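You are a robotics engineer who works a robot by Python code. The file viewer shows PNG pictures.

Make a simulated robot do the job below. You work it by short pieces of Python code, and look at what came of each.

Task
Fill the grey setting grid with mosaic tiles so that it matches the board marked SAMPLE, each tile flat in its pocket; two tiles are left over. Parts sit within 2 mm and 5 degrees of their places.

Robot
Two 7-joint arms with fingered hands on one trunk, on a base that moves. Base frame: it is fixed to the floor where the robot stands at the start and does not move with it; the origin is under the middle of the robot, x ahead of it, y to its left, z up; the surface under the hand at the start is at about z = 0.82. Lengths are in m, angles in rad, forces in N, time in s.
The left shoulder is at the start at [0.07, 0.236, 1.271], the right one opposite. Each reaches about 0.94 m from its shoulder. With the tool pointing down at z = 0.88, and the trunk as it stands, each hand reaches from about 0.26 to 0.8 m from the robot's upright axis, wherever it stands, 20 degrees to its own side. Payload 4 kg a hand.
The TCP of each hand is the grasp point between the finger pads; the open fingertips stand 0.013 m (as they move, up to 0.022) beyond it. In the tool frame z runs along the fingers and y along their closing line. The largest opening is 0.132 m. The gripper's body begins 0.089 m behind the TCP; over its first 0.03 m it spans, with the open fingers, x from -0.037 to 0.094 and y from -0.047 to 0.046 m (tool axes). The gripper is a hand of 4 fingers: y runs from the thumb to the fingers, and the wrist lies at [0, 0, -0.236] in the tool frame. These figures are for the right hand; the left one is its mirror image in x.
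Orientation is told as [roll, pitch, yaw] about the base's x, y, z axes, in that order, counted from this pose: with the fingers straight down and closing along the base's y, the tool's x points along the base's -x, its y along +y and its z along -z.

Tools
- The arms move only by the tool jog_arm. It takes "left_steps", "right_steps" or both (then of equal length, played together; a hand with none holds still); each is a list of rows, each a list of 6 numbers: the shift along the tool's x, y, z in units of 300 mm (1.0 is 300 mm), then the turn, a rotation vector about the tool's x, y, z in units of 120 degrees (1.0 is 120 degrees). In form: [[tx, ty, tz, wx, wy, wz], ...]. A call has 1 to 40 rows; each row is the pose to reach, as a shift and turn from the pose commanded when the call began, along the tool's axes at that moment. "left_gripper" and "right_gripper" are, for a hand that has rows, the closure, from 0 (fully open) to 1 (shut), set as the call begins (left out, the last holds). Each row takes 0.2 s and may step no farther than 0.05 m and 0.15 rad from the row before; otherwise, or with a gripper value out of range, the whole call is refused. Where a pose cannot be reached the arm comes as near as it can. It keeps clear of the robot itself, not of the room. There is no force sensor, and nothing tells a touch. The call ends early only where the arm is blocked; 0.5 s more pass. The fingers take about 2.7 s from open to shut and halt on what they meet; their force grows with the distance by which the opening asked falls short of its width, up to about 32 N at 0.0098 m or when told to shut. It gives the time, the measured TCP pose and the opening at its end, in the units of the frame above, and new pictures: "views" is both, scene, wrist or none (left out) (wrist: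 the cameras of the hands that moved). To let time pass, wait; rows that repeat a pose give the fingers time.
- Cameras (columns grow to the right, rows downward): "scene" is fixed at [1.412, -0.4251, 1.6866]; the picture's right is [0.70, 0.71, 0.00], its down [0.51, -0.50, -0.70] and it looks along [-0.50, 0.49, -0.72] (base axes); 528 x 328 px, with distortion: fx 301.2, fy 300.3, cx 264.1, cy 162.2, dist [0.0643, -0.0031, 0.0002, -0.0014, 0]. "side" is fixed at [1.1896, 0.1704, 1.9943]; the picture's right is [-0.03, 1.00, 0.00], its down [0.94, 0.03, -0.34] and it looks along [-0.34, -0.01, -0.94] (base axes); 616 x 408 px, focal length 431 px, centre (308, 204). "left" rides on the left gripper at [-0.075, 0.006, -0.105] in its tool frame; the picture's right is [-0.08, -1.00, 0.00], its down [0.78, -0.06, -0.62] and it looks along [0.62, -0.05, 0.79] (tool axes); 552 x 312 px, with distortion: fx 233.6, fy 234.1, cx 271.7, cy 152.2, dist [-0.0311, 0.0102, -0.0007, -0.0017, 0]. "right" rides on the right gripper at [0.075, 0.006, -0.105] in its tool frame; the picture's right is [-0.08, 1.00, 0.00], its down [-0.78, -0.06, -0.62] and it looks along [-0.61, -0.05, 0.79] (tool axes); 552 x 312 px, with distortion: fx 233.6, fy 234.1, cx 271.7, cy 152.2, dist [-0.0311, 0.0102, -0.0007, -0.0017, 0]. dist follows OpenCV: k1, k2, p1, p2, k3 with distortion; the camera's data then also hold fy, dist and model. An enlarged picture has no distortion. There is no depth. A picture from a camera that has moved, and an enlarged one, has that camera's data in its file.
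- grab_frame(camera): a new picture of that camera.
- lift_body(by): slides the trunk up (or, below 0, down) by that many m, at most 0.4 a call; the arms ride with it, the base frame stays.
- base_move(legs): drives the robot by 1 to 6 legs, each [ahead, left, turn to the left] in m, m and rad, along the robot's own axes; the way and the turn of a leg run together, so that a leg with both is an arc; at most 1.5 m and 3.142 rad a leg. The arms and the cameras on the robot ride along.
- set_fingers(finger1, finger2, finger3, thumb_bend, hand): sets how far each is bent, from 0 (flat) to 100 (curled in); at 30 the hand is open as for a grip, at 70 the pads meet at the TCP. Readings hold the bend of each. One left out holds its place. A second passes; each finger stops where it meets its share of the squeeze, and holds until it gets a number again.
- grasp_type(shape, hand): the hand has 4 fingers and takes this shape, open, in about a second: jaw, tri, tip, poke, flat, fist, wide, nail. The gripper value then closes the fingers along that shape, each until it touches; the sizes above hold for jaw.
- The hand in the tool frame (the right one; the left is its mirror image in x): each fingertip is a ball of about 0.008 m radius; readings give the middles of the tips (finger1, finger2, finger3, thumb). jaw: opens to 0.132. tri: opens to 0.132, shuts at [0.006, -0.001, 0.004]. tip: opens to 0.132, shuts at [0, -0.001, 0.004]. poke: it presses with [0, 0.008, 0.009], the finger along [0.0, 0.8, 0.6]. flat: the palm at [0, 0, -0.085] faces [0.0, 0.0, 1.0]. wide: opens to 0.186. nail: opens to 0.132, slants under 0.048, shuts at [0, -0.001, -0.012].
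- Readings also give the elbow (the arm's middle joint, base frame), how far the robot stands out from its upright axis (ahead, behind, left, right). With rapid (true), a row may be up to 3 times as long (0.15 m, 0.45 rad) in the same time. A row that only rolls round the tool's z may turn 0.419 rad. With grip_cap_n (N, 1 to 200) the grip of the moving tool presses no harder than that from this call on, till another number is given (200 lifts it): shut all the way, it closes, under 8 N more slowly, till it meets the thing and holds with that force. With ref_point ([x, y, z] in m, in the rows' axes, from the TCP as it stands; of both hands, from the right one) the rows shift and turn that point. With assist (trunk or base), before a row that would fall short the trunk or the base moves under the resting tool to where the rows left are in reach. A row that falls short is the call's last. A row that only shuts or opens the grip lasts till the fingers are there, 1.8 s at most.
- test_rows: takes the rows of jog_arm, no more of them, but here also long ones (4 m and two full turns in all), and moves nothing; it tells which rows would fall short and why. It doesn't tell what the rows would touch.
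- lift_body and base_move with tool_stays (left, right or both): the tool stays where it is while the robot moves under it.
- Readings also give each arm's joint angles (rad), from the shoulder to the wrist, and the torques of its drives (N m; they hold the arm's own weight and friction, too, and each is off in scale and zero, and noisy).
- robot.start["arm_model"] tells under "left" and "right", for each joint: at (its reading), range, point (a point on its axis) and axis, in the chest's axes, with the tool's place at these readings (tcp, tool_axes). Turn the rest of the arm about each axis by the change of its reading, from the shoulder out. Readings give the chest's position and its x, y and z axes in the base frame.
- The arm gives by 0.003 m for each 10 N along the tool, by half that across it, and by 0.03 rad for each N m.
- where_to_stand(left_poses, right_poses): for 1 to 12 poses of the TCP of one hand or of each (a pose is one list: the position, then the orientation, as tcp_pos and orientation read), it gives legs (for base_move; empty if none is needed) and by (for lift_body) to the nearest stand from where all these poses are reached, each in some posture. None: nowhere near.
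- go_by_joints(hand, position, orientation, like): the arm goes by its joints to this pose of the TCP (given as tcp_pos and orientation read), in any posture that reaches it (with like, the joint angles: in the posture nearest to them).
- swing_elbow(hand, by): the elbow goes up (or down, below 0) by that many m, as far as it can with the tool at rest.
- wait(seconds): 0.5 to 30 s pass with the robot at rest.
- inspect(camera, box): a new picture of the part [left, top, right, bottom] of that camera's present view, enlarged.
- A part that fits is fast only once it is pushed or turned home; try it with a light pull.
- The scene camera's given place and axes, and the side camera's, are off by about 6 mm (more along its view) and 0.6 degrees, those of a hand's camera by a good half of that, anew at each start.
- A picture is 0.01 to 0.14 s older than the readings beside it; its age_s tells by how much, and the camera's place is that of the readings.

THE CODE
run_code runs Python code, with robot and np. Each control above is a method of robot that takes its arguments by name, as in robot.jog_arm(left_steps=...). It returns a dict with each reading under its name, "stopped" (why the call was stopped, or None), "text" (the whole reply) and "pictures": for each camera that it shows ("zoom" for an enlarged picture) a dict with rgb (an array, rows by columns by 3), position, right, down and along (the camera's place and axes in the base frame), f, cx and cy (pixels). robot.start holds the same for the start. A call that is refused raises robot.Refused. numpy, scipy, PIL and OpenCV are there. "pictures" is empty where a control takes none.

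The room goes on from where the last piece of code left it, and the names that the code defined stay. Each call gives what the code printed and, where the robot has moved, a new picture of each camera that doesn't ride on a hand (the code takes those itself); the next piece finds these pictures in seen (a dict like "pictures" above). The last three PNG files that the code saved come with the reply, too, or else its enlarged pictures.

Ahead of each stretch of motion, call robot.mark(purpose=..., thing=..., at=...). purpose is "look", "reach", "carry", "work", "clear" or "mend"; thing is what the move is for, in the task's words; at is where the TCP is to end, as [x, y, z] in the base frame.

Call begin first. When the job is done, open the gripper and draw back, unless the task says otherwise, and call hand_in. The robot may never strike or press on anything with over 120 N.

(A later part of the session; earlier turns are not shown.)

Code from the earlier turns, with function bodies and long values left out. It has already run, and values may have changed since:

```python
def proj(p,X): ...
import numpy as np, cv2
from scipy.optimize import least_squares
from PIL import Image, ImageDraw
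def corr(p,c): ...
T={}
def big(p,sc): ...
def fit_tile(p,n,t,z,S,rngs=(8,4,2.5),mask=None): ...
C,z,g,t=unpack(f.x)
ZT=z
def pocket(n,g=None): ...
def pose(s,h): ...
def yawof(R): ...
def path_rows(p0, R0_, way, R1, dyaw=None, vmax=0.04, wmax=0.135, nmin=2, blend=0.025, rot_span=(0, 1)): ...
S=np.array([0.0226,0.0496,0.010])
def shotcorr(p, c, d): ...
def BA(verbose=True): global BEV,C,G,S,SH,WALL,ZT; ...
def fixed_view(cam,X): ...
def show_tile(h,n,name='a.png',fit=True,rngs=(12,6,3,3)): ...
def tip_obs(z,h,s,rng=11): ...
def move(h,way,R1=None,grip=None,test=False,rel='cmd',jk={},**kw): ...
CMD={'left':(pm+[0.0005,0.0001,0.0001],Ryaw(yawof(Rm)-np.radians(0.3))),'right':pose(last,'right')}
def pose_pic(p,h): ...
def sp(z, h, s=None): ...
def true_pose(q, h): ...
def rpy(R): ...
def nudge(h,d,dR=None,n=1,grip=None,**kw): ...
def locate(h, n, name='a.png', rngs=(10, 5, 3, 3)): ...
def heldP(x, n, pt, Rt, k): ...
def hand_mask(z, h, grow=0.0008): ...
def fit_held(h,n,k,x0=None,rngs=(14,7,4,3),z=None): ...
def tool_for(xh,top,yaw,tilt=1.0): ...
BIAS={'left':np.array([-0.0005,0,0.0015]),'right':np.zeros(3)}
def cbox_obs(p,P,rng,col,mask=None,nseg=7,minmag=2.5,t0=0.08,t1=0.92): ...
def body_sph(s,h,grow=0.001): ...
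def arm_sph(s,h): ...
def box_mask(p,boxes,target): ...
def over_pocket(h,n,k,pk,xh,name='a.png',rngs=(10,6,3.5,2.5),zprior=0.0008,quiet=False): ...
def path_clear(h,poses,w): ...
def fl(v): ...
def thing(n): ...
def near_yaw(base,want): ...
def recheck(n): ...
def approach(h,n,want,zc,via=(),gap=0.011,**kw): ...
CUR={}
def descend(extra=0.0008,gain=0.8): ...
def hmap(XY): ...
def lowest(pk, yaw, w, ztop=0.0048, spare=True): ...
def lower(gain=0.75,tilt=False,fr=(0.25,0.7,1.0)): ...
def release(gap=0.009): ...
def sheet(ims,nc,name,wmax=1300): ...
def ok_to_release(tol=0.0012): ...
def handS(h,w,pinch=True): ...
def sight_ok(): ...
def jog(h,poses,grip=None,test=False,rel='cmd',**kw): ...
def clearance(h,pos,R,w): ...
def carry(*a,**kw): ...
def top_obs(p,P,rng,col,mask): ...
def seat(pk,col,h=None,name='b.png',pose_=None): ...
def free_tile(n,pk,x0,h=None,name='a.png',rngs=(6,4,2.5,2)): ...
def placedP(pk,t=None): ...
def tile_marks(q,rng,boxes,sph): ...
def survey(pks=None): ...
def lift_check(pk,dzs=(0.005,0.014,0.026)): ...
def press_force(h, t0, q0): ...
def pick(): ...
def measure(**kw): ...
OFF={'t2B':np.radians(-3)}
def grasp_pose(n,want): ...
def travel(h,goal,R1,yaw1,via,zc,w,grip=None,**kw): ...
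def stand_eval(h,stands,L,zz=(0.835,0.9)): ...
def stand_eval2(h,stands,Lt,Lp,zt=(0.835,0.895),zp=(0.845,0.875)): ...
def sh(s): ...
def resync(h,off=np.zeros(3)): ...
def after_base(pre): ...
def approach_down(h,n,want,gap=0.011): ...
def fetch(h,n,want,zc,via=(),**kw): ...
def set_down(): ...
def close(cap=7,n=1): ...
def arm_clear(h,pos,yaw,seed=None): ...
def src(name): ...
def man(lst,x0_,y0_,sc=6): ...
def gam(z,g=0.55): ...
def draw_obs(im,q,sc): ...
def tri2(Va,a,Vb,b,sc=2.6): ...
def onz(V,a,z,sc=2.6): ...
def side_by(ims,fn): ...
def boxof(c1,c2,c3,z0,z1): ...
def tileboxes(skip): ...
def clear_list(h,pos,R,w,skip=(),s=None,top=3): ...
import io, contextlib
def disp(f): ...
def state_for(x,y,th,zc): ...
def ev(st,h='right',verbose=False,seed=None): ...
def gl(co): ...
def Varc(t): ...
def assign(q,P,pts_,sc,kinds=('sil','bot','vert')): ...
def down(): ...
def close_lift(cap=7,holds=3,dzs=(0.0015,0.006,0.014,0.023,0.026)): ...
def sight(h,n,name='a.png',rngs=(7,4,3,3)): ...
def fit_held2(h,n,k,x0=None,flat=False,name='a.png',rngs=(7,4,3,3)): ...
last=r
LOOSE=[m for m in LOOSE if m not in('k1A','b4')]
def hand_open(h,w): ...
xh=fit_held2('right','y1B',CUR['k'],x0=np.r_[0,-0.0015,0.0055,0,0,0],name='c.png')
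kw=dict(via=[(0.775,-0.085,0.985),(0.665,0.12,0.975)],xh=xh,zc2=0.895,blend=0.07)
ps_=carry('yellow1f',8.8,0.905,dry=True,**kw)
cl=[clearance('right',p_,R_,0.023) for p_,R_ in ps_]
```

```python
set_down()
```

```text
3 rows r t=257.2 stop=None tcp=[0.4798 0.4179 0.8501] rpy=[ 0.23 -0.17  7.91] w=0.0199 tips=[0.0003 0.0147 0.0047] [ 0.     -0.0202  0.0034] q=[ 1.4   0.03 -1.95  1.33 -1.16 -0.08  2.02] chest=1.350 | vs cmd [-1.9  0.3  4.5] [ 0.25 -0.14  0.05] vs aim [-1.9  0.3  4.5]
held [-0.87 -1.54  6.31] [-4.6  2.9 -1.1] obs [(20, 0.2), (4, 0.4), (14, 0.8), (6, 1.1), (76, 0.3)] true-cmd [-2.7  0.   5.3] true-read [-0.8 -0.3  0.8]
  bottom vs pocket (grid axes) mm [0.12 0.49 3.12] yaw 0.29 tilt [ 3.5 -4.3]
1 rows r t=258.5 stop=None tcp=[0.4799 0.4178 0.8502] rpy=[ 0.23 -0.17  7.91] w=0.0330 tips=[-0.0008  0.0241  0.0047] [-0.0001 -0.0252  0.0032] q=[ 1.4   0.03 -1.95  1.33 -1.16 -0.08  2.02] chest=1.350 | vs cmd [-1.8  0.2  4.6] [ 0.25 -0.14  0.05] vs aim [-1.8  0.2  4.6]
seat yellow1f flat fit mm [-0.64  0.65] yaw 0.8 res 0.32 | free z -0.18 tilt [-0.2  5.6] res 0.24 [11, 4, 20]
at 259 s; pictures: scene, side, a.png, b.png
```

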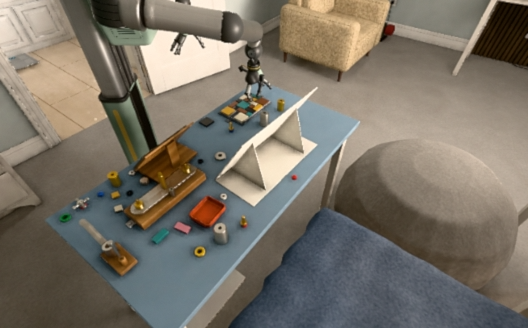

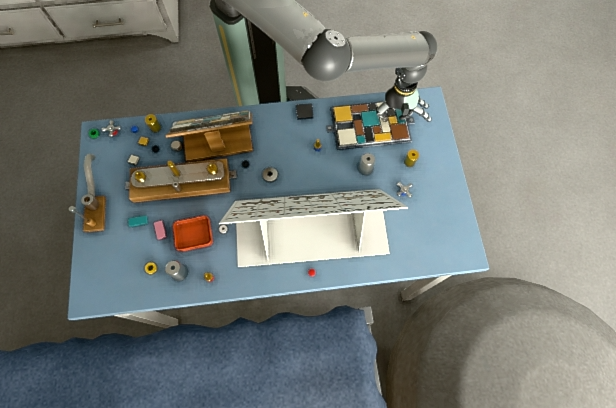

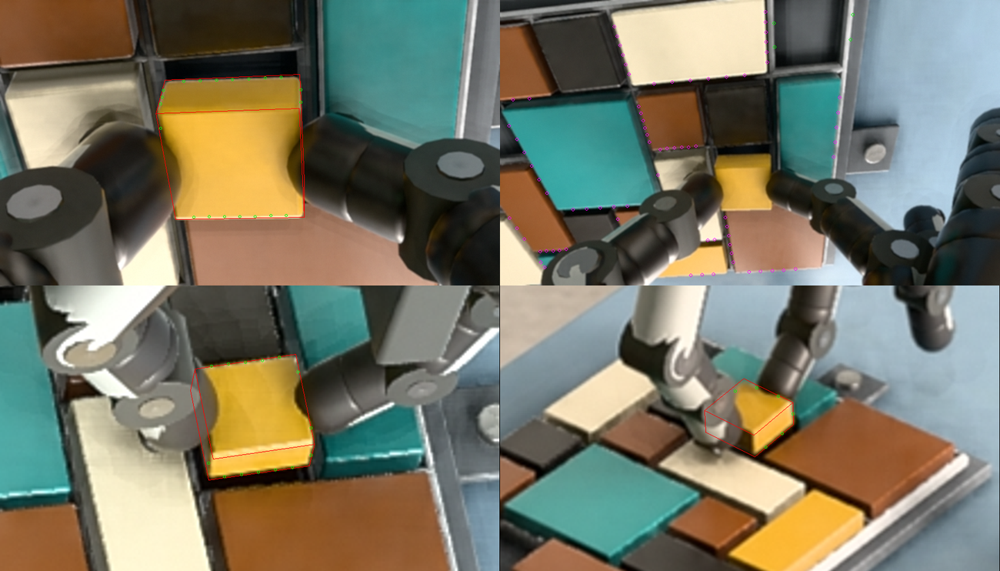

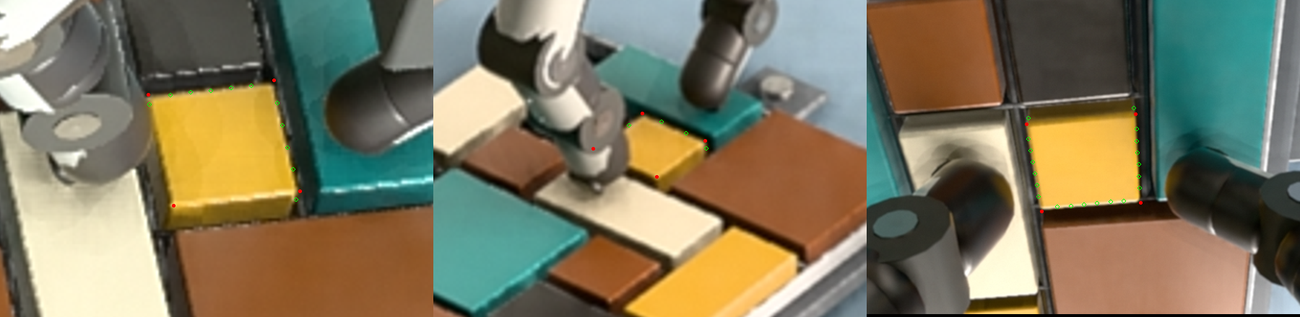

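```python
LOOSE=[m for m in LOOSE if m!='y1B']; recheck('t2A'); recheck('p2'); OFF['t2A']=0
BIAS['right']=np.array([-0.001,-0.001,0.003])
for kw in (dict(via=[(0.665,0.12,0.98),(0.76,-0.10,0.985)],zc2=0.925,blend=0.07,rot_span=(0.45,0.95)),dict(via=[(0.66,0.12,0.98),(0.73,-0.09,0.985),(0.81,-0.24,0.96)],zc2=0.91,blend=0.06,rot_span=(0.3,0.95))):
    ps_=approach('right','t2A',-78,0.905,dry=True,**dict(kw)); cl=[clearance('right',p_,R_,0.034) for p_,R_ in ps_]; print([('%.0f %s'%(c[0]*1000,c[1])) for c in cl])
Image.new('RGB',(8,8)).save('a.png')
```

```text
recheck t2A 18 0.2 [-0.  -0.1 -0.1]
recheck p2 18 0.3 [-0. -0. -0.]
plan 27 rows; clearance 0.004 instr; every row is in reach right fingertips at the last pose, as now bent (base frame): [[0.925, -0.269, 0.865], [0.853, -0.307, 0.849], [0.934, -0.314, 0.866], [0.805, -0.318, 0.85]]
['95 brass', '99 brass', '88 brass', '75 brass', '73 brass', '67 steel', '57 steel', '57 steel', '68 steel', '84 cart', '93 gussetL', '86 sample', '83 sample', '74 instr', '56 instr', '39 instr', '21 instr', '4 instr', '18 instr', '49 instr', '50 post4', '68 post4', '66 deck', '47 deck', '30 deck', '22 deck', '19 deck']
plan 27 rows; clearance 0.018 instr; every row is in reach right fingertips at the last pose, as now bent (base frame): [[0.925, -0.269, 0.865], [0.853, -0.307, 0.849], [0.934, -0.314, 0.866], [0.805, -0.318, 0.85]]
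['95 brass', '99 brass', '89 brass', '76 brass', '74 brass', '69 steel', '58 steel', '58 steel', '69 steel', '85 cart', '80 gussetL', '72 sample', '65 sample', '64 instr', '52 instr', '40 instr', '27 instr', '21 instr', '29 instr', '46 post', '56 post4', '72 post4', '68 deck', '47 deck', '30 deck', '22 deck', '19 deck']
at 259 s; pictures: scene, side, a.png
```

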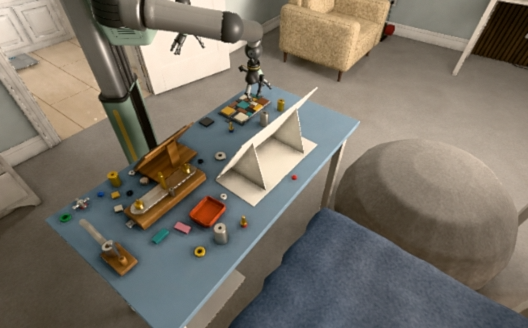

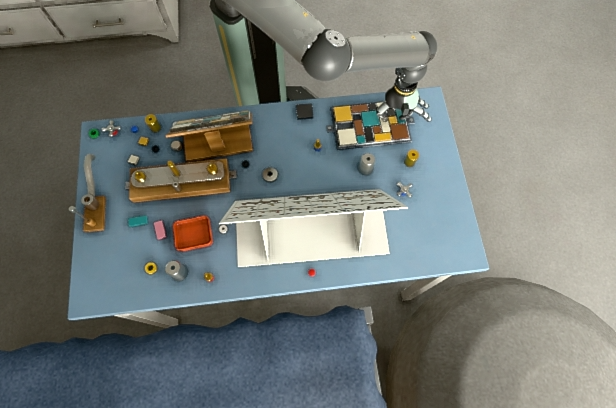

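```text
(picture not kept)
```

```python
best=None
for v2 in ((0.715,-0.10,0.988),(0.72,-0.11,0.985),(0.71,-0.09,0.985)):
    for rs in ((0.35,0.95),(0.5,0.95)):
        kw=dict(via=[(0.655,0.12,0.98),v2,(0.80,-0.24,0.97)],zc2=0.91,blend=0.06,rot_span=rs)
        with contextlib.redirect_stdout(io.StringIO()): ps_=approach('right','t2A',-78,0.905,dry=True,**dict(kw))
        cl=[clearance('right',p_,R_,0.034) for p_,R_ in ps_[:-4]]; ok='every row' in jog('right',ps_,test=True)['text']; m_=min(cl); print(v2,rs,len(ps_),m_,ok)
        if ok and (best is None or m_[0]>best[0]): best=(m_[0],kw)
if best[0]>0.025: approach('right','t2A',-78,0.905,minclear=0.012,**best[1])
```

```text
(0.715, -0.1, 0.988) (0.35, 0.95) 27 (np.float64(0.03584566407335216), 'instr') True
(0.715, -0.1, 0.988) (0.5, 0.95) 27 (np.float64(0.038779407221793086), 'instr') True
(0.72, -0.11, 0.985) (0.35, 0.95) 27 (np.float64(0.0348397327873518), 'instr') True
(0.72, -0.11, 0.985) (0.5, 0.95) 27 (np.float64(0.0377836956909121), 'instr') True
(0.71, -0.09, 0.985) (0.35, 0.95) 27 (np.float64(0.03454685102414666), 'instr') True
(0.71, -0.09, 0.985) (0.5, 0.95) 27 (np.float64(0.03734243154696459), 'instr') True
plan 27 rows; clearance 0.019 deck; every row is in reach right fingertips at the last pose, as now bent (base frame): [[0.925, -0.269, 0.865], [0.853, -0.307, 0.849], [0.934, -0.314, 0.866], [0.805, -0.318, 0.85]]
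27 rows r t=265.1 stop=None tcp=[ 0.831  -0.3126  0.8549] rpy=[  0.11   0.17 -77.81] w=0.0355 tips=[-0.0006  0.0254  0.0059] [ 0.     -0.027   0.0025] q=[ 1.21  1.81 -2.    1.44 -0.8   0.17  1.89] chest=1.348 | vs cmd [-0.7 -0.5  2.9] [ 0.19 -0.08  0.13] vs aim [-0.7 -0.5  2.9]
sight t2A 30 rms 0.35 true-read [0.1 2.7 0.1] true-cmd [-0.5  2.2  3. ] to go [ -0.5  -3.2 -21. ] yaw -0.1
at 265 s; pictures: scene, side, a.png
```

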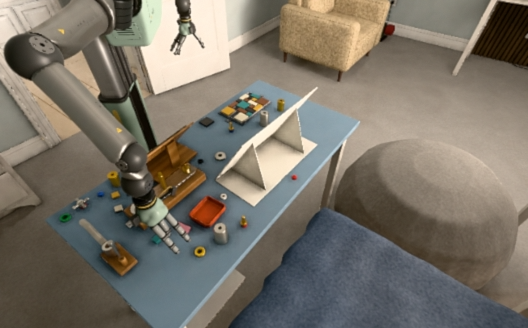

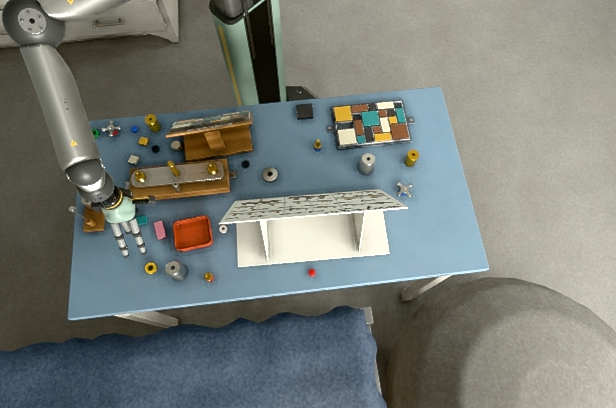

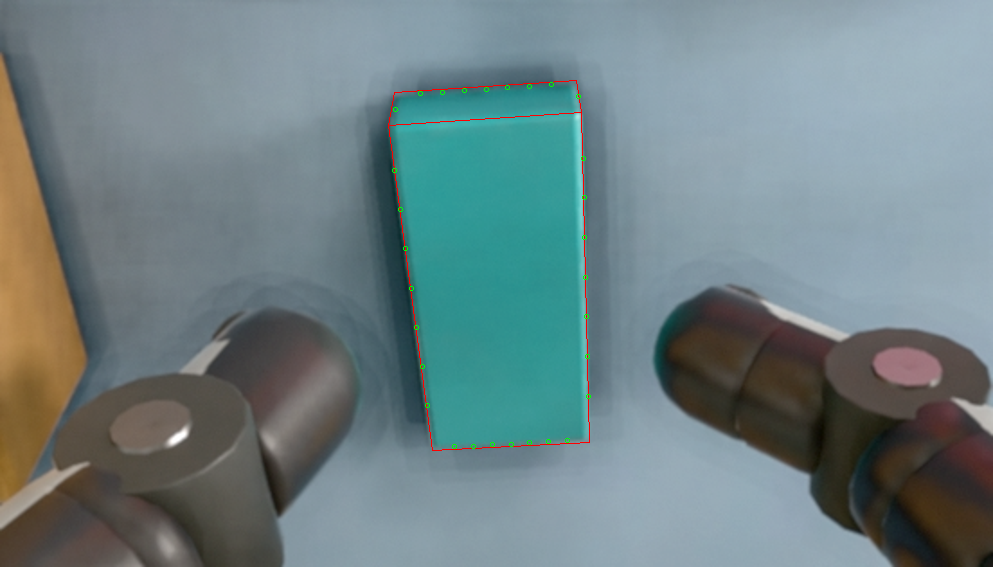

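```python
F,ht=down(); x=fit_held2('right','t2A',CUR['k'],flat=True)
```

```text
4 rows r t=266.4 stop=None tcp=[ 0.8292 -0.3137  0.8341] rpy=[  0.     0.17 -77.81] w=0.0358 tips=[-0.0006  0.0254  0.0059] [ 0.     -0.027   0.0025] q=[ 1.2   1.76 -2.07  1.4  -0.72  0.2   1.91] chest=1.348 | vs cmd [-2.1  0.7  3.9] [0.17 0.04 0.2 ] vs aim [-2.1  0.7  3.9]
  height over table 14.6 dtorque [-0.52  0.38 -2.4   0.64  0.05 -0.21 -0.12]
  press ~9.5 N
in hand mm [-1.27 -0.04  4.93] deg [-0.03  0.09 -0.1 ] n 30 rms 0.32
at 266 s; pictures: scene, side, a.png
```

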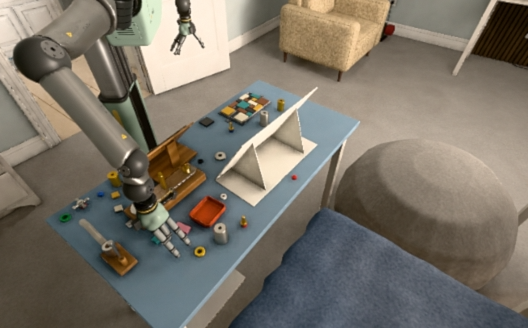

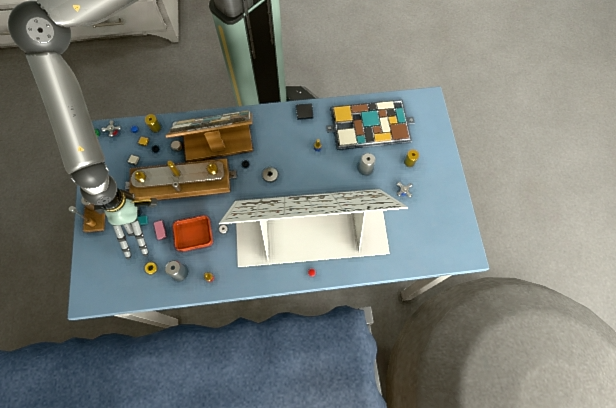

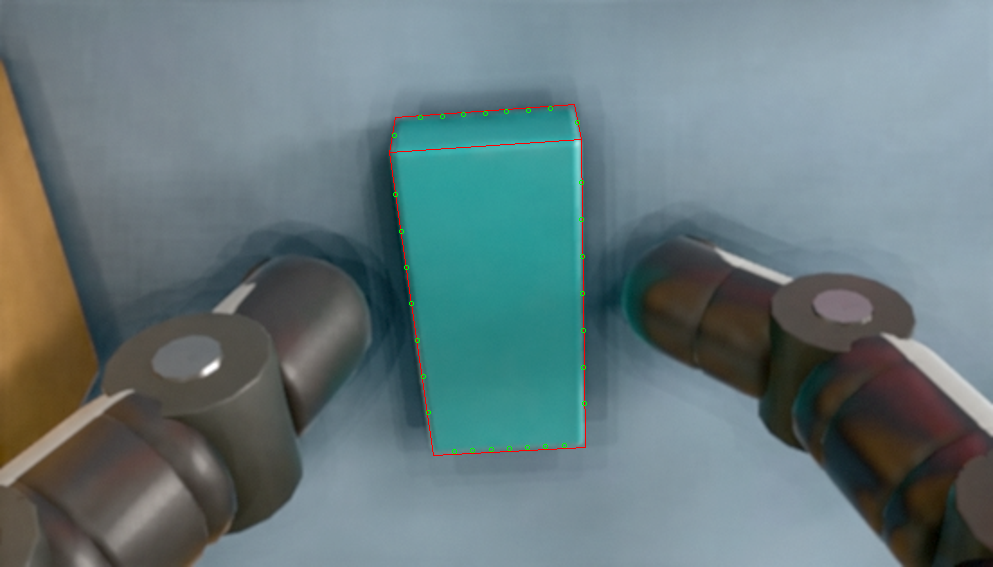

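```python
robot.mark(purpose='carry',thing=thing('t2A'),at=fl(pocket('teal2h')+[0,0,0.018]))
r=close_lift(holds=4); xh=fit_held2('right','t2A',CUR['k'],x0=np.r_[-0.001,-0.001,0.0053,0,0,0],name='c.png'); CUR['xh0']=xh
BIAS['right']=np.array([-0.002,-0.001,0.0055])
def choose(fn,cands,w_,skip=(2,4)):
    best=None
    for kw in cands:
        with contextlib.redirect_stdout(io.StringIO()): ps_=fn(dry=True,**dict(kw))
        dn=[(a[0]+(b[0]-a[0])*t,a[1] if t<0.5 else b[1]) for a,b in zip(ps_[skip[0]:-skip[1]],ps_[skip[0]+1:]) for t in(0,0.33,0.66)]
        m_=min(clearance('right',p_,R_,w_) for p_,R_ in dn); ok='every row' in jog('right',ps_,test=True)['text']; print(len(ps_),'%.3f %s'%m_,ok,kw.get('via'),kw.get('rot_span'))
        if ok and (best is None or min(m_[0],0.035)-0.002*len(ps_)>min(best[0],0.035)-0.002*best[2]): best=(m_[0],kw,len(ps_))
    return best
cands=[dict(via=v,xh=xh,zc2=0.90,blend=0.06,rot_span=rs) for v in ([(0.79,-0.23,0.965),(0.73,-0.09,0.985),(0.665,0.10,0.98)],[(0.79,-0.23,0.965),(0.735,-0.08,0.985),(0.67,0.09,0.975)]) for rs in((0.04,0.96),(0.02,0.9))]
best=choose(lambda **kw:carry('teal2h',98.8,0.905,**kw),cands,0.023)
```

```text
9 rows r t=268.7 stop=None tcp=[ 0.8305 -0.3133  0.8565] rpy=[  0.11   0.17 -77.69] w=0.0224 tips=[-0.0003  0.0143  0.0042] [ 0.0006 -0.0201  0.0036] q=[ 1.2   1.82 -1.98  1.45 -0.8   0.18  1.88] chest=1.347 | vs cmd [-0.8  1.1  0.3] [ 0.19 -0.08  0.31] vs aim [-0.8  1.1  0.3]
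  bend [26.0, 66.0, 26.0, 63.0]
in hand mm [-1.06 -1.45  5.69] deg [ 2.01  0.54 -0.14] n 22 rms 0.29
27 0.030 instr True [(0.79, -0.23, 0.965), (0.73, -0.09, 0.985), (0.665, 0.1, 0.98)] (0.04, 0.96)
28 0.033 instr True [(0.79, -0.23, 0.965), (0.73, -0.09, 0.985), (0.665, 0.1, 0.98)] (0.02, 0.9)
27 0.025 instr True [(0.79, -0.23, 0.965), (0.735, -0.08, 0.985), (0.67, 0.09, 0.975)] (0.04, 0.96)
28 0.028 instr True [(0.79, -0.23, 0.965), (0.735, -0.08, 0.985), (0.67, 0.09, 0.975)] (0.02, 0.9)
at 269 s; pictures: scene, side, c.png
```

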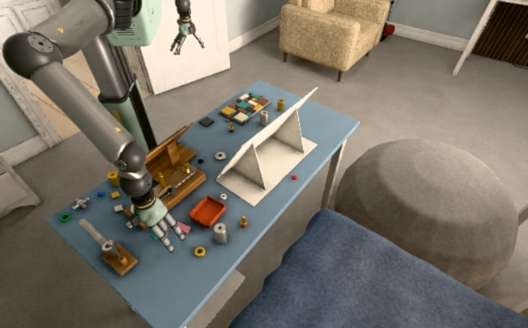

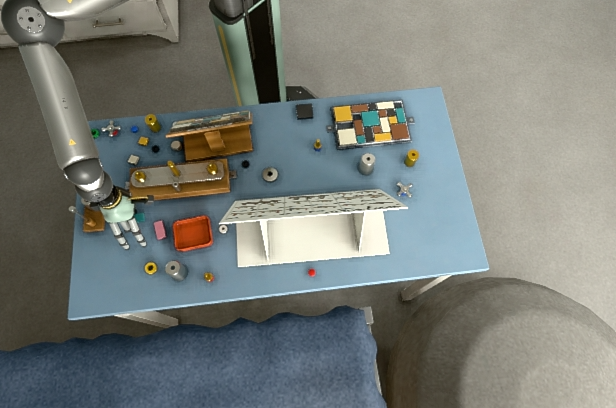

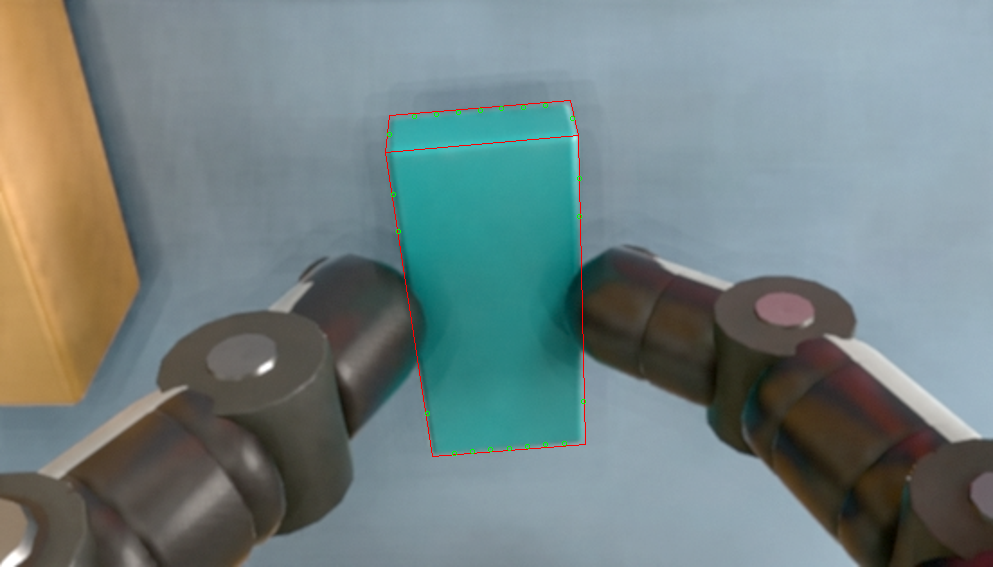

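```python
carry('teal2h',98.8,0.905,minclear=0.012,**best[1])
```

```text
lowest [ 4.  -8.8] release at 4.6
plan 28 rows; clearance 0.029 deck; every row is in reach right fingertips at the last pose, as now bent (base frame): [[0.427, 0.235, 0.851], [0.486, 0.267, 0.851], [0.42, 0.28, 0.851], [0.521, 0.272, 0.852]]
28 rows r t=275.5 stop=None tcp=[0.5005 0.2687 0.8547] rpy=[-0.06 -0.06 98.43] w=0.0000 tips=[-0.0006  0.0048  0.0044] [ 0.0005 -0.0079  0.0041] q=[ 1.42  0.39 -2.    1.9  -1.14 -0.29  0.6 ] chest=1.350 | vs cmd [-2.5 -0.9  3.4] [ 0.07 -0.05 -0.27] vs aim [-2.5 -0.9  3.4]
held [-1.06 -1.45  5.69] [ 2.   0.5 -0.1] obs [(0, 0), (2, 0.2), (0, 0), (0, 0), (21, 0.2)] true-cmd [-2.5 -0.8  3.7] true-read [-0.   0.2  0.4]
  bottom vs pocket (grid axes) mm [-0.06  0.21  7.85] yaw -0.14 tilt [-2.2  0.2]
at 276 s; pictures: scene, side, a.png
```

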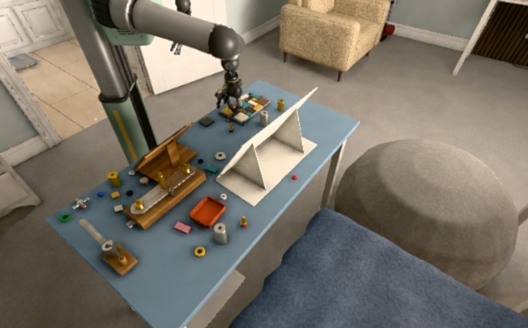

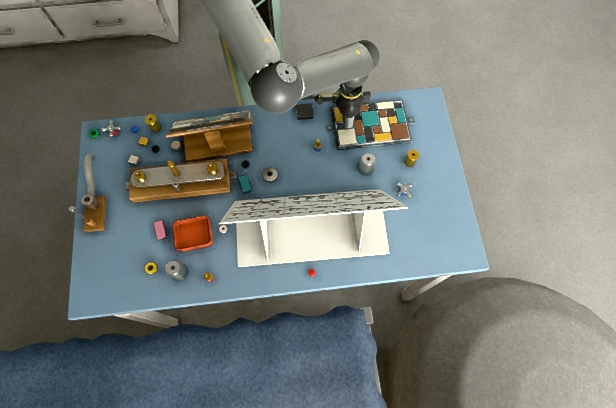

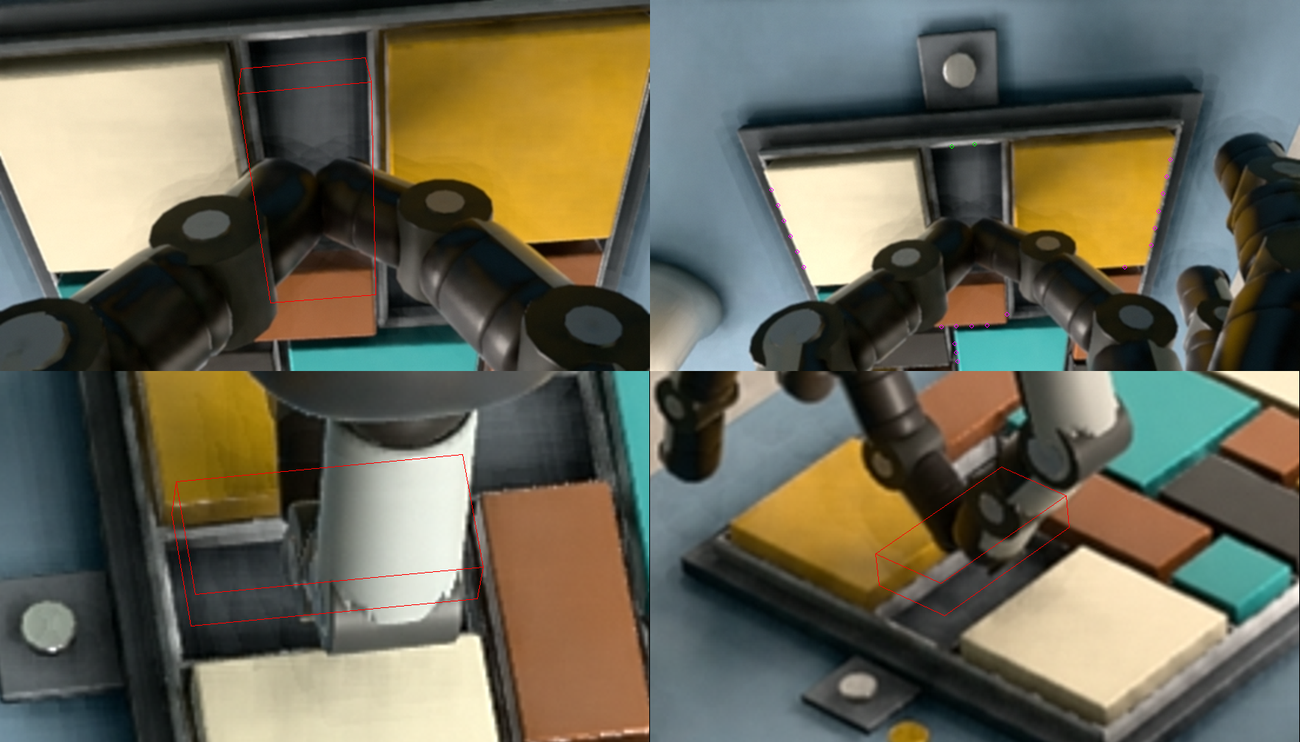

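```python
ims=[]; VS={}
for c_ in('side','scene'):
    q=fixed_view(c_,np.array((0.70,-0.01,0.83))); VS[c_]=q; im=big(gam(q,0.8),2.4); draw_obs(im,q,2.4); im.save('a.png' if c_=='side' else 'b.png')
disp(free_tile); disp(recheck); print(last['right_bend'])
```

```text
free_tile (n, pk, x0, h=None, name='a.png', rngs=(6, 4, 2.5, 2)) x0 Os PP V X d pocket + NULL pk CALL X= PK pk UNPACK_SEQUENCE c, r_= w, hh= np array + NULL|self S hh 1 - S w 1 - S 2 BUILD_LIST CALL d= n 0 col= X d BUILD_TUPLE <code object PP at 0x7fb0d66696f0, file "code60", line 4> closure PP= np array + NULL|self x0 float CALL x= np r_ body_sph + NULL last 'left' 0.003 False CALL arm_sph + NULL last 'left' CALL body_sph + NULL last 'right' 0.003 False CALL arm_sph + NULL last 'right' CALL BUILD_TUPLE bs= 'side', 'scene' c_ SWAP BUILD_LIST SWAP to L3 c_= fixed_view + NULL c_ X CALL LIST_APPEND to L2 SWAP c_= V= V q SWAP BUILD_LIST SWAP to L7 q= sph_mask + NULL q, bs CALL LIST_APPEND to L6 Ms= q= 1 1 BUILD_LIST sc= h to L13 look + NULL h PP x CALL mean + NULL|self 0 CALL 0.055 CALL zz= feat + NULL zz CALL fit_grid_cam + NULL corr + NULL zz C h CALL G 8, 5, 3 PLACED m SWAP BUILD_LIST SWAP to L11 m= placedP + NULL m CALL LIST_APPEND to L10 SWAP m= PP x CALL BUILD_LIST + body_sph + NULL sp + NULL zz h CALL h 0.004 CALL CALL UNPACK_SEQUENCE q= O= e= _= print + NULL 'grid' len + NULL O CALL e CALL V append + NULL|self q CALL Ms append + NULL|self sph_mask + NULL q body_sph + NULL sp + NULL zz h CALL h 0.003 CALL CALL CALL sc append + NULL|self 2 CALL rngs to L19 rg= zip + NULL V Ms sc CALL q m s_ SWAP BUILD_LIST SWAP to L17 UNPACK_SEQUENCE q= m= s_= cbox_obs + NULL q PP x CALL rg s_ * col m 4 'minmag', CALL_KW LIST_APPEND to L16 SWAP s_= m= q= Os= least_squares + NULL Os PP V x0 BUILD_TUPLE <code object <lambda>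 at 0x7fb0d6f47120, file "code60", line 12> closure x 'cauchy' 0.001 BUILD_LIST 3 * 0.01 BUILD_LIST 3 * + 'loss', 'x_scale' CALL_KW f= f x x= to L14 BUILD_LIST ims= zip + NULL V Os sc CALL to L23 UNPACK_SEQUENCE q= O= s_= s_ 1 bool(== to L21 4 to L22 2 z_= big + NULL q z_ CALL i3= draw_box + NULL i3 q PP x CALL z_ O 'O', CALL_KW proj + NULL q PP x CALL mean + NULL|self 0 CALL CALL 0 z_ * UNPACK_SEQUENCE u= v= ims append + NULL|self i3 crop + NULL|self u 300 - v 280 - u 300 + v 280 + BUILD_TUPLE CALL CALL to L20 sheet + NULL ims 3 name 1800 CALL print + NULL 'free' x None 3 1000 * round + NULL|self 2 CALL np degrees + NULL|self x 3 None CALL round + NULL|self 1 CALL Os O SWAP BUILD_LIST SWAP to L26 O= len + NULL O CALL LIST_APPEND to L25 SWAP O= CALL x PP x CALL BUILD_TUPLE SWAP SWAP c_= RERAISE SWAP SWAP q= RERAISE SWAP SWAP m= RERAISE SWAP SWAP s_= m= q= RERAISE SWAP SWAP O= RERAISE COPY_FREE_VARS boxpts + NULL np r_ X None 2 ZF BUILD_TUPLE Rz + NULL G 3 CALL x None 3 @ + Rz + NULL G 3 CALL Rot from_rotvec + NULL|self x 3 None CALL as_matrix + NULL|self CALL @ d CALL COPY_FREE_VARS np concatenate + NULL|self y x0 - BUILD_LIST 0.005, 0.005, 0.004, 0.1, 0.1, 0.1 LIST_EXTEND / BUILD_LIST zip + NULL V Os CALL q O SWAP BUILD_LIST SWAP to L5 UNPACK_SEQUENCE q, O= len + NULL O CALL to L4 to L2 box_res + NULL q PP y CALL O CALL 0.7 / LIST_APPEND to L2 SWAP O= q= + CALL SWAP SWAP O= q= RERAISE

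recheck (n) fixed_view + NULL 'side' BUILD_LIST T n None 2 LIST_EXTEND 0.825 LIST_APPEND CALL q= np r_ body_sph + NULL last 'left' 0.004 False CALL arm_sph + NULL last 'left' CALL body_sph + NULL last 'right' 0.004 False CALL arm_sph + NULL last 'right' CALL BUILD_TUPLE bs= fit_tile + NULL q, n T n ZT S 4, 2.5 sph_mask + NULL q, bs CALL 'rngs', 'mask' CALL_KW UNPACK_SEQUENCE t, O= e= print + NULL 'recheck' n len + NULL O CALL round + NULL e 1 CALL t T n - BUILD_LIST 1000, 1000, 57 LIST_EXTEND * round + NULL|self 1 CALL CALL None

[27.0, 71.0, 27.0, 70.0]
at 276 s; pictures: a.png, b.png
```

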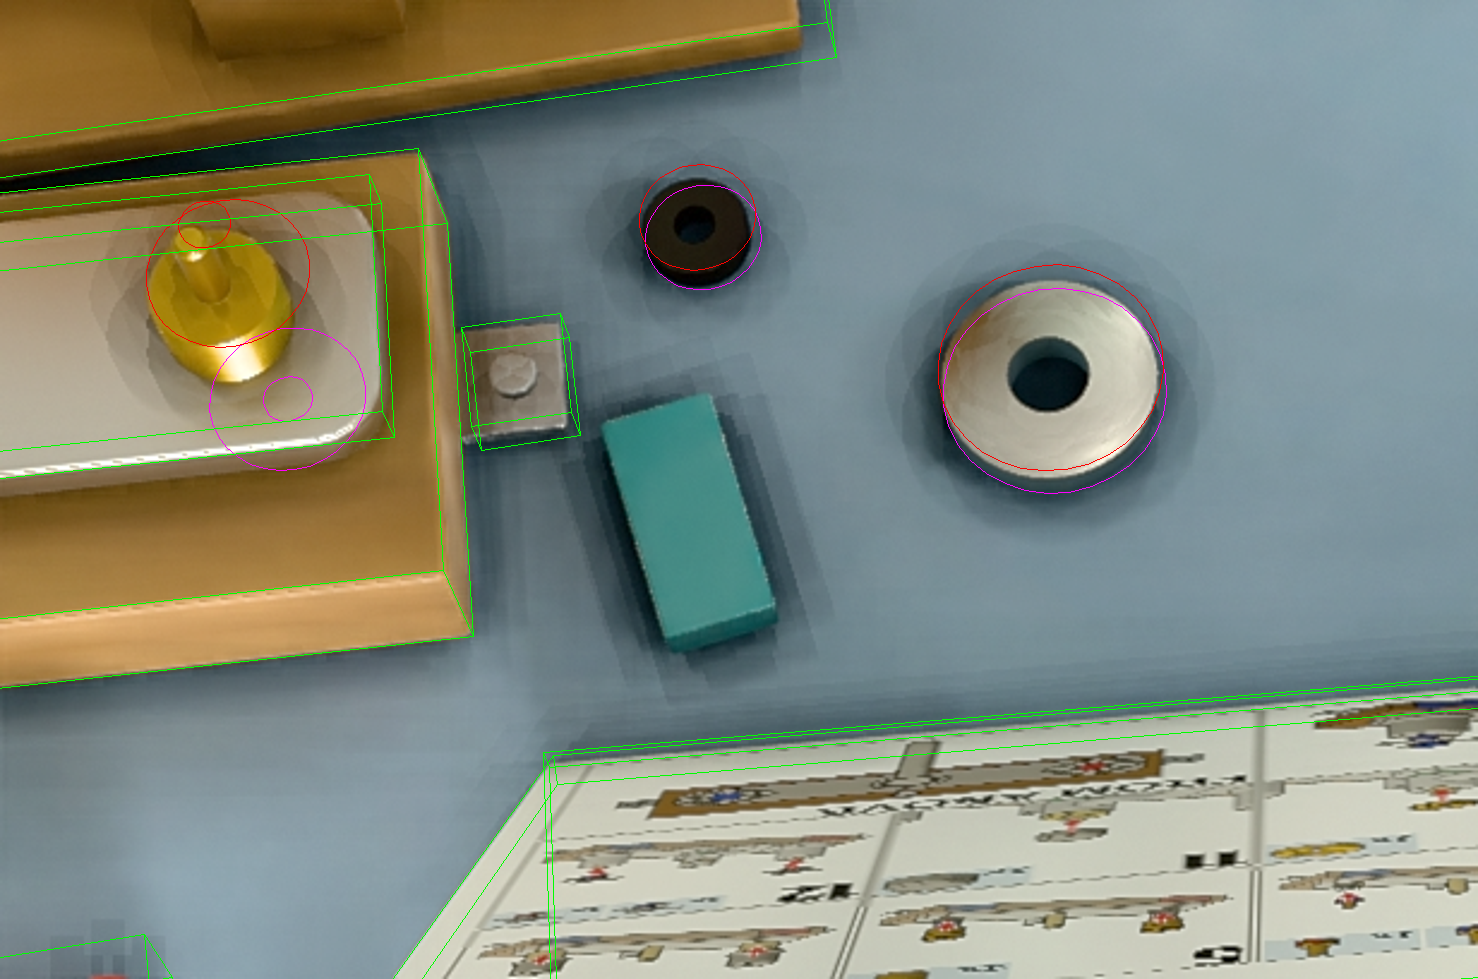

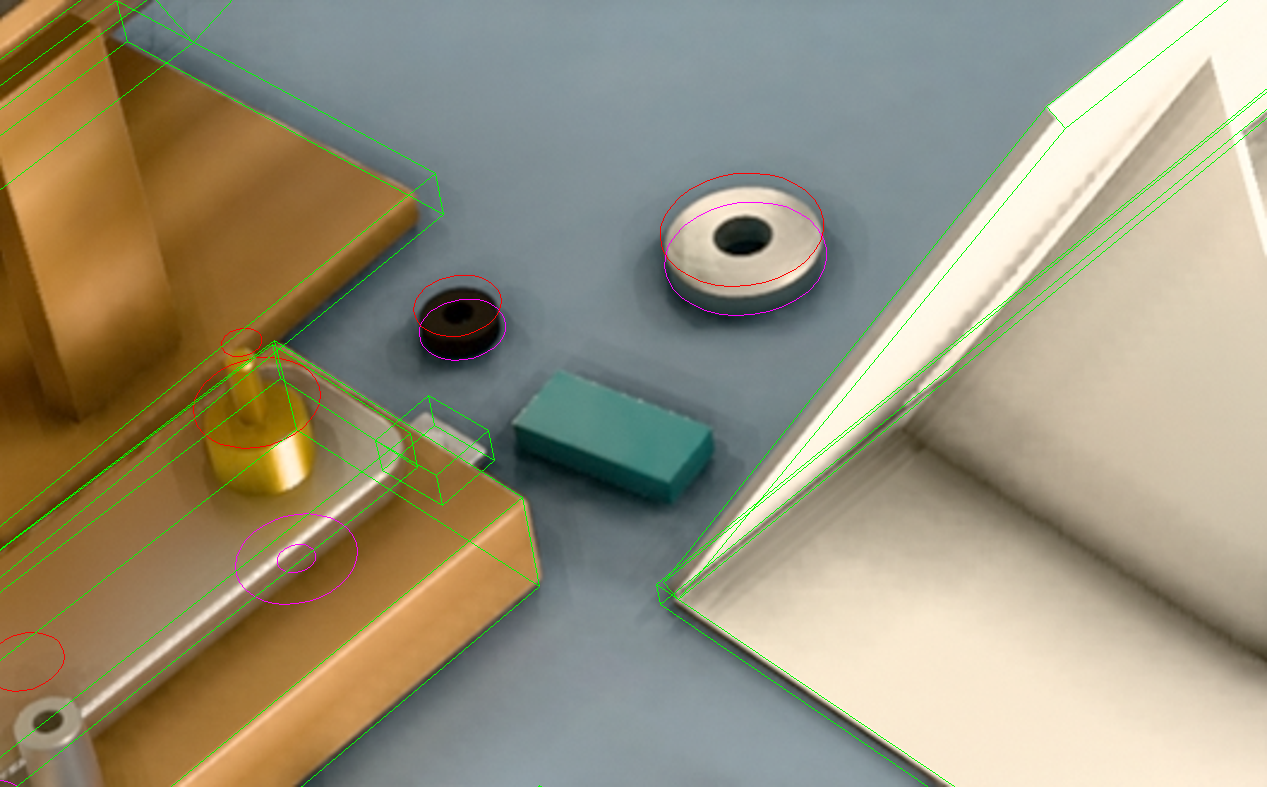

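```python
q=VS['side']; cs=np.array([onz(q,p_,ZT+0.0098,2.4) for p_ in((602,424),(711,394),(776,604),(667,637))]); print(cs)
c_=cs.mean(0); a_=(cs[2]+cs[3]-cs[0]-cs[1]); t_=np.r_[c_,np.arctan2(a_[1],a_[0])]
t2,O,e=fit_tile(q,'t2A',t_,ZT,S,rngs=(5,3,2)); print(t_,t2,len(O),e,np.degrees(t2[2]))
t3,O,e=fit_tile(VS['scene'],'t2A',t2,ZT,S,rngs=(4,3,2)); print(t3,len(O),e)
T['t2A']=(t2+t3)/2
for nm,a,b in [('ring1',(694,225),(458,312)),('disc',(1048,374),(742,235)),('deck c',(443,572),(524,498)),('tab bolt',(513,372),(432,437)),('sbase c',(801,10),(412,190))]: print(nm,*tri2(VS['side'],a,VS['scene'],b,2.4))
print(onz(q,(548,765),ZT+0.002,2.4),onz(q,(1470,690),ZT+0.002,2.4))
for y_ in (18,108,198,288):
    for gap in (0.011,0.007):
        pg,R,k,w,yaw=grasp_pose('t2A',y_); print(y_,gap,clear_list('right',pg,R,w+gap,skip=('t2A',),s=hand_open('right',w+gap)),'| curled',clear_list('right',pg,R,w,skip=('t2A',),top=2))
```

```text
[[ 0.6864 -0.0392]
 [ 0.6789 -0.0176]
 [ 0.7245 -0.0006]
 [ 0.7324 -0.0219]]
[ 0.7056 -0.0198  0.3583] [ 0.7055 -0.0201  0.3523] 18 0.3407680561381719 20.18732535387434
[ 0.7055 -0.0202  0.3555] 16 0.11968741534123223
ring1 [ 0.6403 -0.0247  0.8278] 0.2
disc [0.6719 0.0507 0.8296] 0.2
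deck c [ 0.7291 -0.0635  0.8515] 0.2
tab bolt [ 0.6756 -0.0584  0.8292] 0.1
sbase c [ 0.591  -0.0062  0.8288] 1.0
[ 0.7578 -0.0447] [0.7347 0.1395]
18 0.011 ['0 deck [0, -35, -12]', '0 disc [23, 96, -6]', '6 sample [78, 6, -108]'] | curled ['-9 disc [23, 78, 3]', '4 deck [0, -34, -26]']
18 0.007 ['0 disc [23, 96, -6]', '2 deck [0, -37, -26]', '6 sample [78, 6, -108]'] | curled ['-9 disc [23, 78, 3]', '4 deck [0, -34, -26]']
108 0.011 ['-1 samplebase [-23, 96, -6]', '-0 instr [0, -43, -1]', '0 instrbase [0, -43, -1]'] | curled ['-5 ring1 [-23, 78, 3]', '-1 deck [23, 75, -18]']
108 0.007 ['-1 samplebase [-23, 96, -6]', '1 instrbase [0, -41, -1]', '2 instr [0, -41, -1]'] | curled ['-5 ring1 [-23, 78, 3]', '-1 deck [23, 75, -18]']
198 0.011 ['-20 deck [-23, 96, -6]', '-2 plate [-23, 86, -30]', '4 post3 [-23, 72, -50]'] | curled ['-24 deck [-23, 90, -2]', '-5 plate [-23, 68, -29]']
198 0.007 ['-20 deck [-23, 96, -6]', '-2 plate [-23, 86, -30]', '4 post3 [-23, 72, -50]'] | curled ['-24 deck [-23, 90, -2]', '-5 plate [-23, 68, -29]']
288 0.011 ['-11 instr [-23, 79, -40]', '0 instrbase [0, 43, -1]', '5 tab [0, -43, -1]'] | curled ['-13 instr [23, 75, -18]', '-4 instrbase [23, 78, 3]']
288 0.007 ['-11 instr [-23, 79, -40]', '1 instrbase [0, 41, -1]', '5 tab [0, -41, -1]'] | curled ['-13 instr [23, 75, -18]', '-4 instrbase [23, 78, 3]']
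at 276 s; pictures: none, as the robot has not moved
```

```python
z=CUR['z']; q=corr(z,C['right']); pt_,Rt_=pose_pic(z,'right')
def ontool(uv,sc,xp):
    f=least_squares(lambda y:proj(q,(pt_+Rt_@np.r_[xp,y])[None])[0]-np.array(uv)/sc,[-0.03,-0.01]); return (f.x*1000).round(1)
for xp in (0.008,0.010,0.012): print(xp,'thumb joint',ontool((151,426),1.8,xp),'rim',ontool((56,440),1.8,xp),'finger joint',ontool((908,367),1.8,xp),'rim',ontool((988,385),1.8,xp))
ims=[]; pt,Rt=pose(last,'right')
for c_ in('side','scene'):
    q2=fixed_view(c_,np.array((0.605,-0.05,0.96))); VS[c_+'2']=q2; im=big(gam(q2,0.8),1.45); draw_obs(im,q2,1.45); ims.append(im)
side_by(ims,'a.png')
q3=fixed_view('scene',pt+[0,0,0.06]); im=big(gam(q3,0.7),2.6); d=ImageDraw.Draw(im); s_=handS('right',0.0)[:44]
Wp=pt+s_[:,:3]@Rt.T; uv=proj(q3,Wp)*2.6; dist=(Wp-q3['position'])@np.array(q3['along'])
for (u,v),r_,dd in zip(uv,s_[:,3],dist):
    rr=r_/dd*q3['f']*2.6; d.ellipse([u-rr,v-rr,u+rr,v+rr],outline=(255,0,0))
im.save('b.png')
```

```text
0.008 thumb joint [-35.8 -12.5] rim [-45.1 -13.9] finger joint [ 39.6 -10. ] rim [ 46.1 -13.7]
0.01 thumb joint [-34.6 -15.2] rim [-43.6 -16.5] finger joint [ 38.6 -12.7] rim [ 44.9 -16.3]
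0.012 thumb joint [-33.5 -17.8] rim [-42.2 -19.1] finger joint [ 37.5 -15.5] rim [ 43.6 -18.9]
(1658, 591) [(893, 591), (765, 475)]
at 276 s; pictures: a.png, b.png
```

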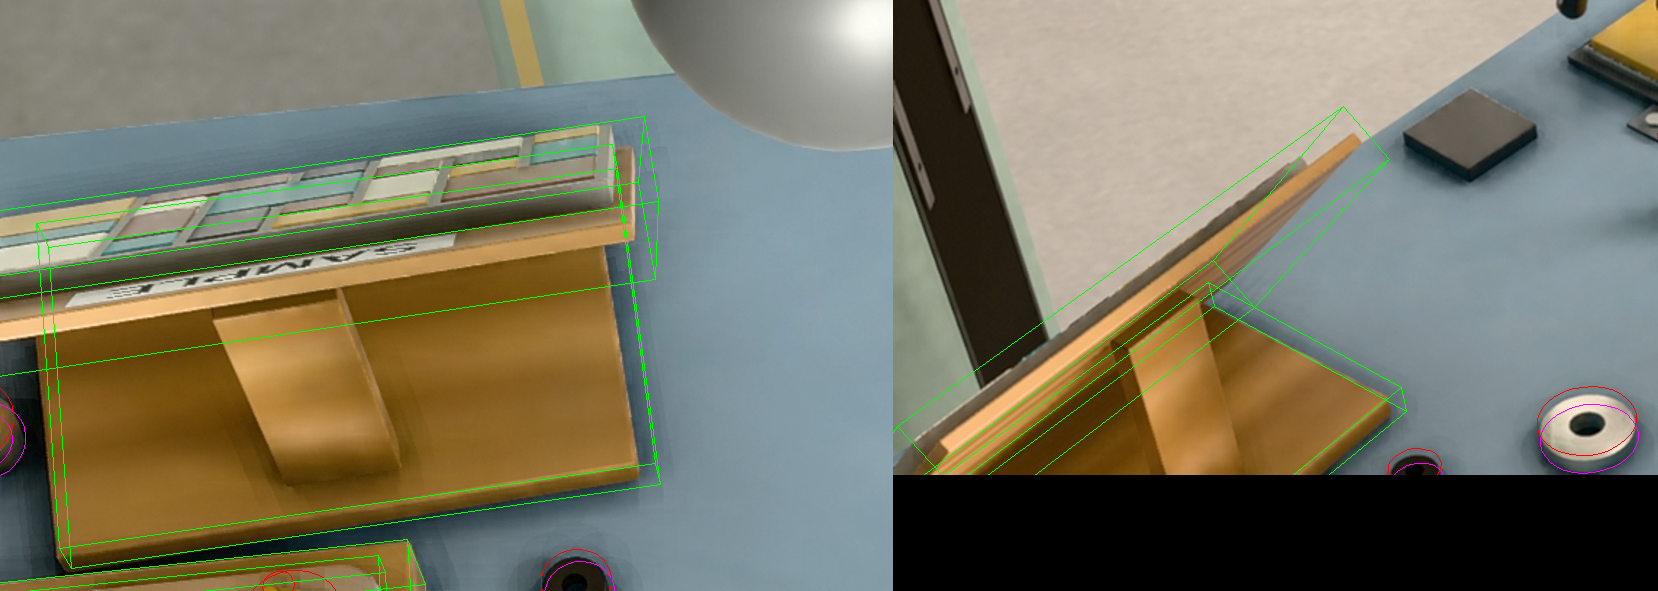

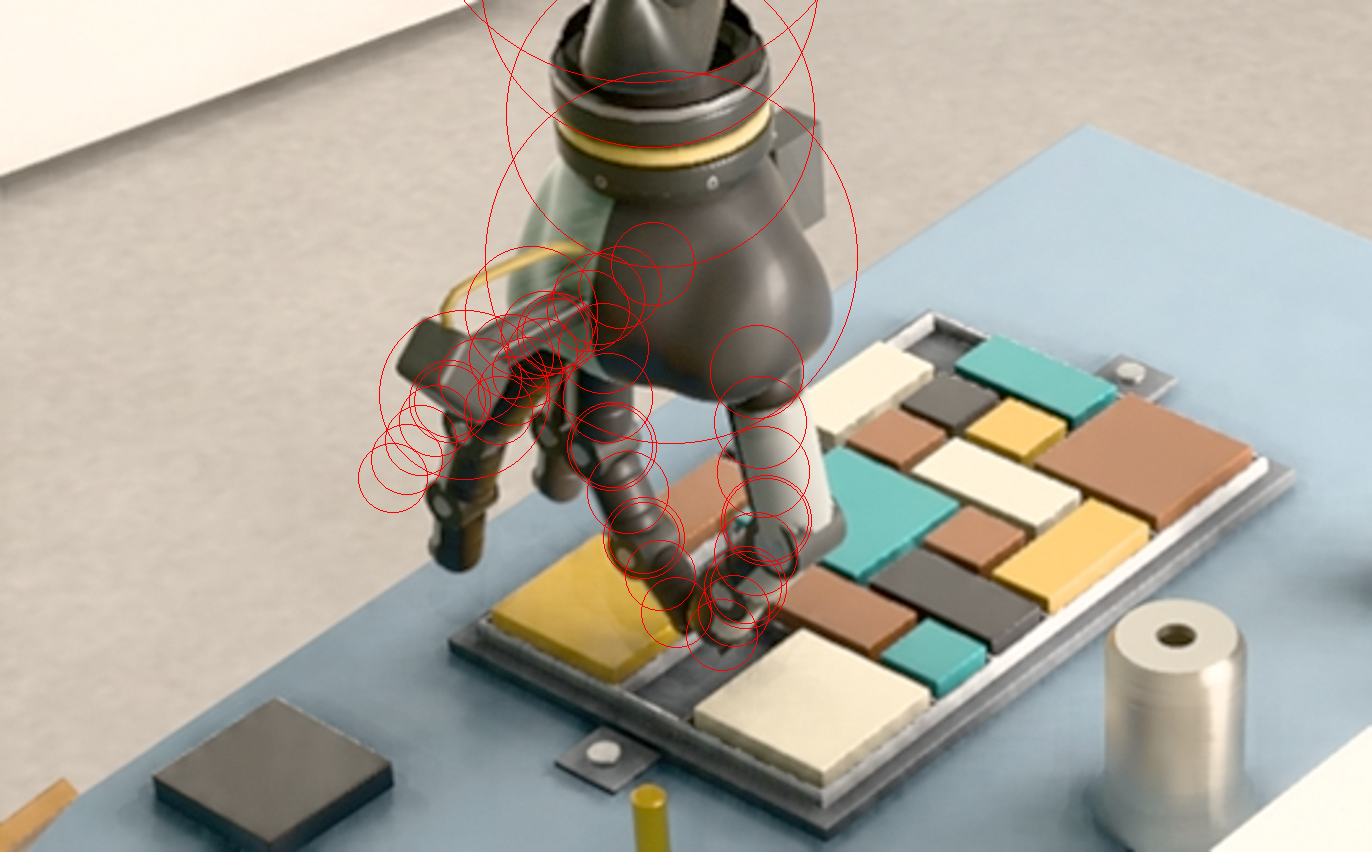

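```python
print('sample corner',*tri2(VS['side2'],(634,240),VS['scene2'],(468,143),1.45))
OFF['t2A']=np.radians(2.5); pg,R,k,w,yaw=grasp_pose('t2A',20); pg=pg+R@[0,0.0012,0]
BIAS['right']=np.array([-0.0015,-0.0005,0.003]); goal=pg+[0,0,0.022]-BIAS['right']; pc,Rc=CMD['right']
way=[np.r_[pc[:2],0.905],(0.64,0.16,0.92),(0.72,0.05,0.905),np.r_[goal[:2]+[0.005,0.004],0.883],goal]
ps_=path_rows(pc,Rc,way,R,dyaw=yaw-yawof(Rc),blend=0.04,rot_span=(0.08,0.75),vmax=0.036)
print(len(ps_),[('%.0f %s'%(c[0]*1000,c[1])) for c in [clearance('right',p_+BIAS['right'],R_,0.032) for p_,R_ in ps_]]); t_=jog('right',ps_,test=True)['text']; print(t_[:100])
print(clear_list('right',pg,R,0.032,skip=('t2A',),s=hand_open('right',0.032)))
```

```text
sample corner [0.5888 0.0083 0.9704] 0.6
17 ['72 cart', '75 cart', '61 cart', '40 cart', '27 cart', '29 cart', '28 cart', '35 cart', '37 cart', '39 cart', '49 cart', '47 sample', '41 sample', '30 sample', '13 sample', '-1 sample', '-4 sample']
every row is in reach
right fingertips at the last pose, as now bent (base frame): [[0.653, 0.044, 0
['1 disc [23, 96, -6]', '2 deck [0, -38, -26]', '6 sample [78, 6, -108]']
at 276 s; pictures: scene, side
```

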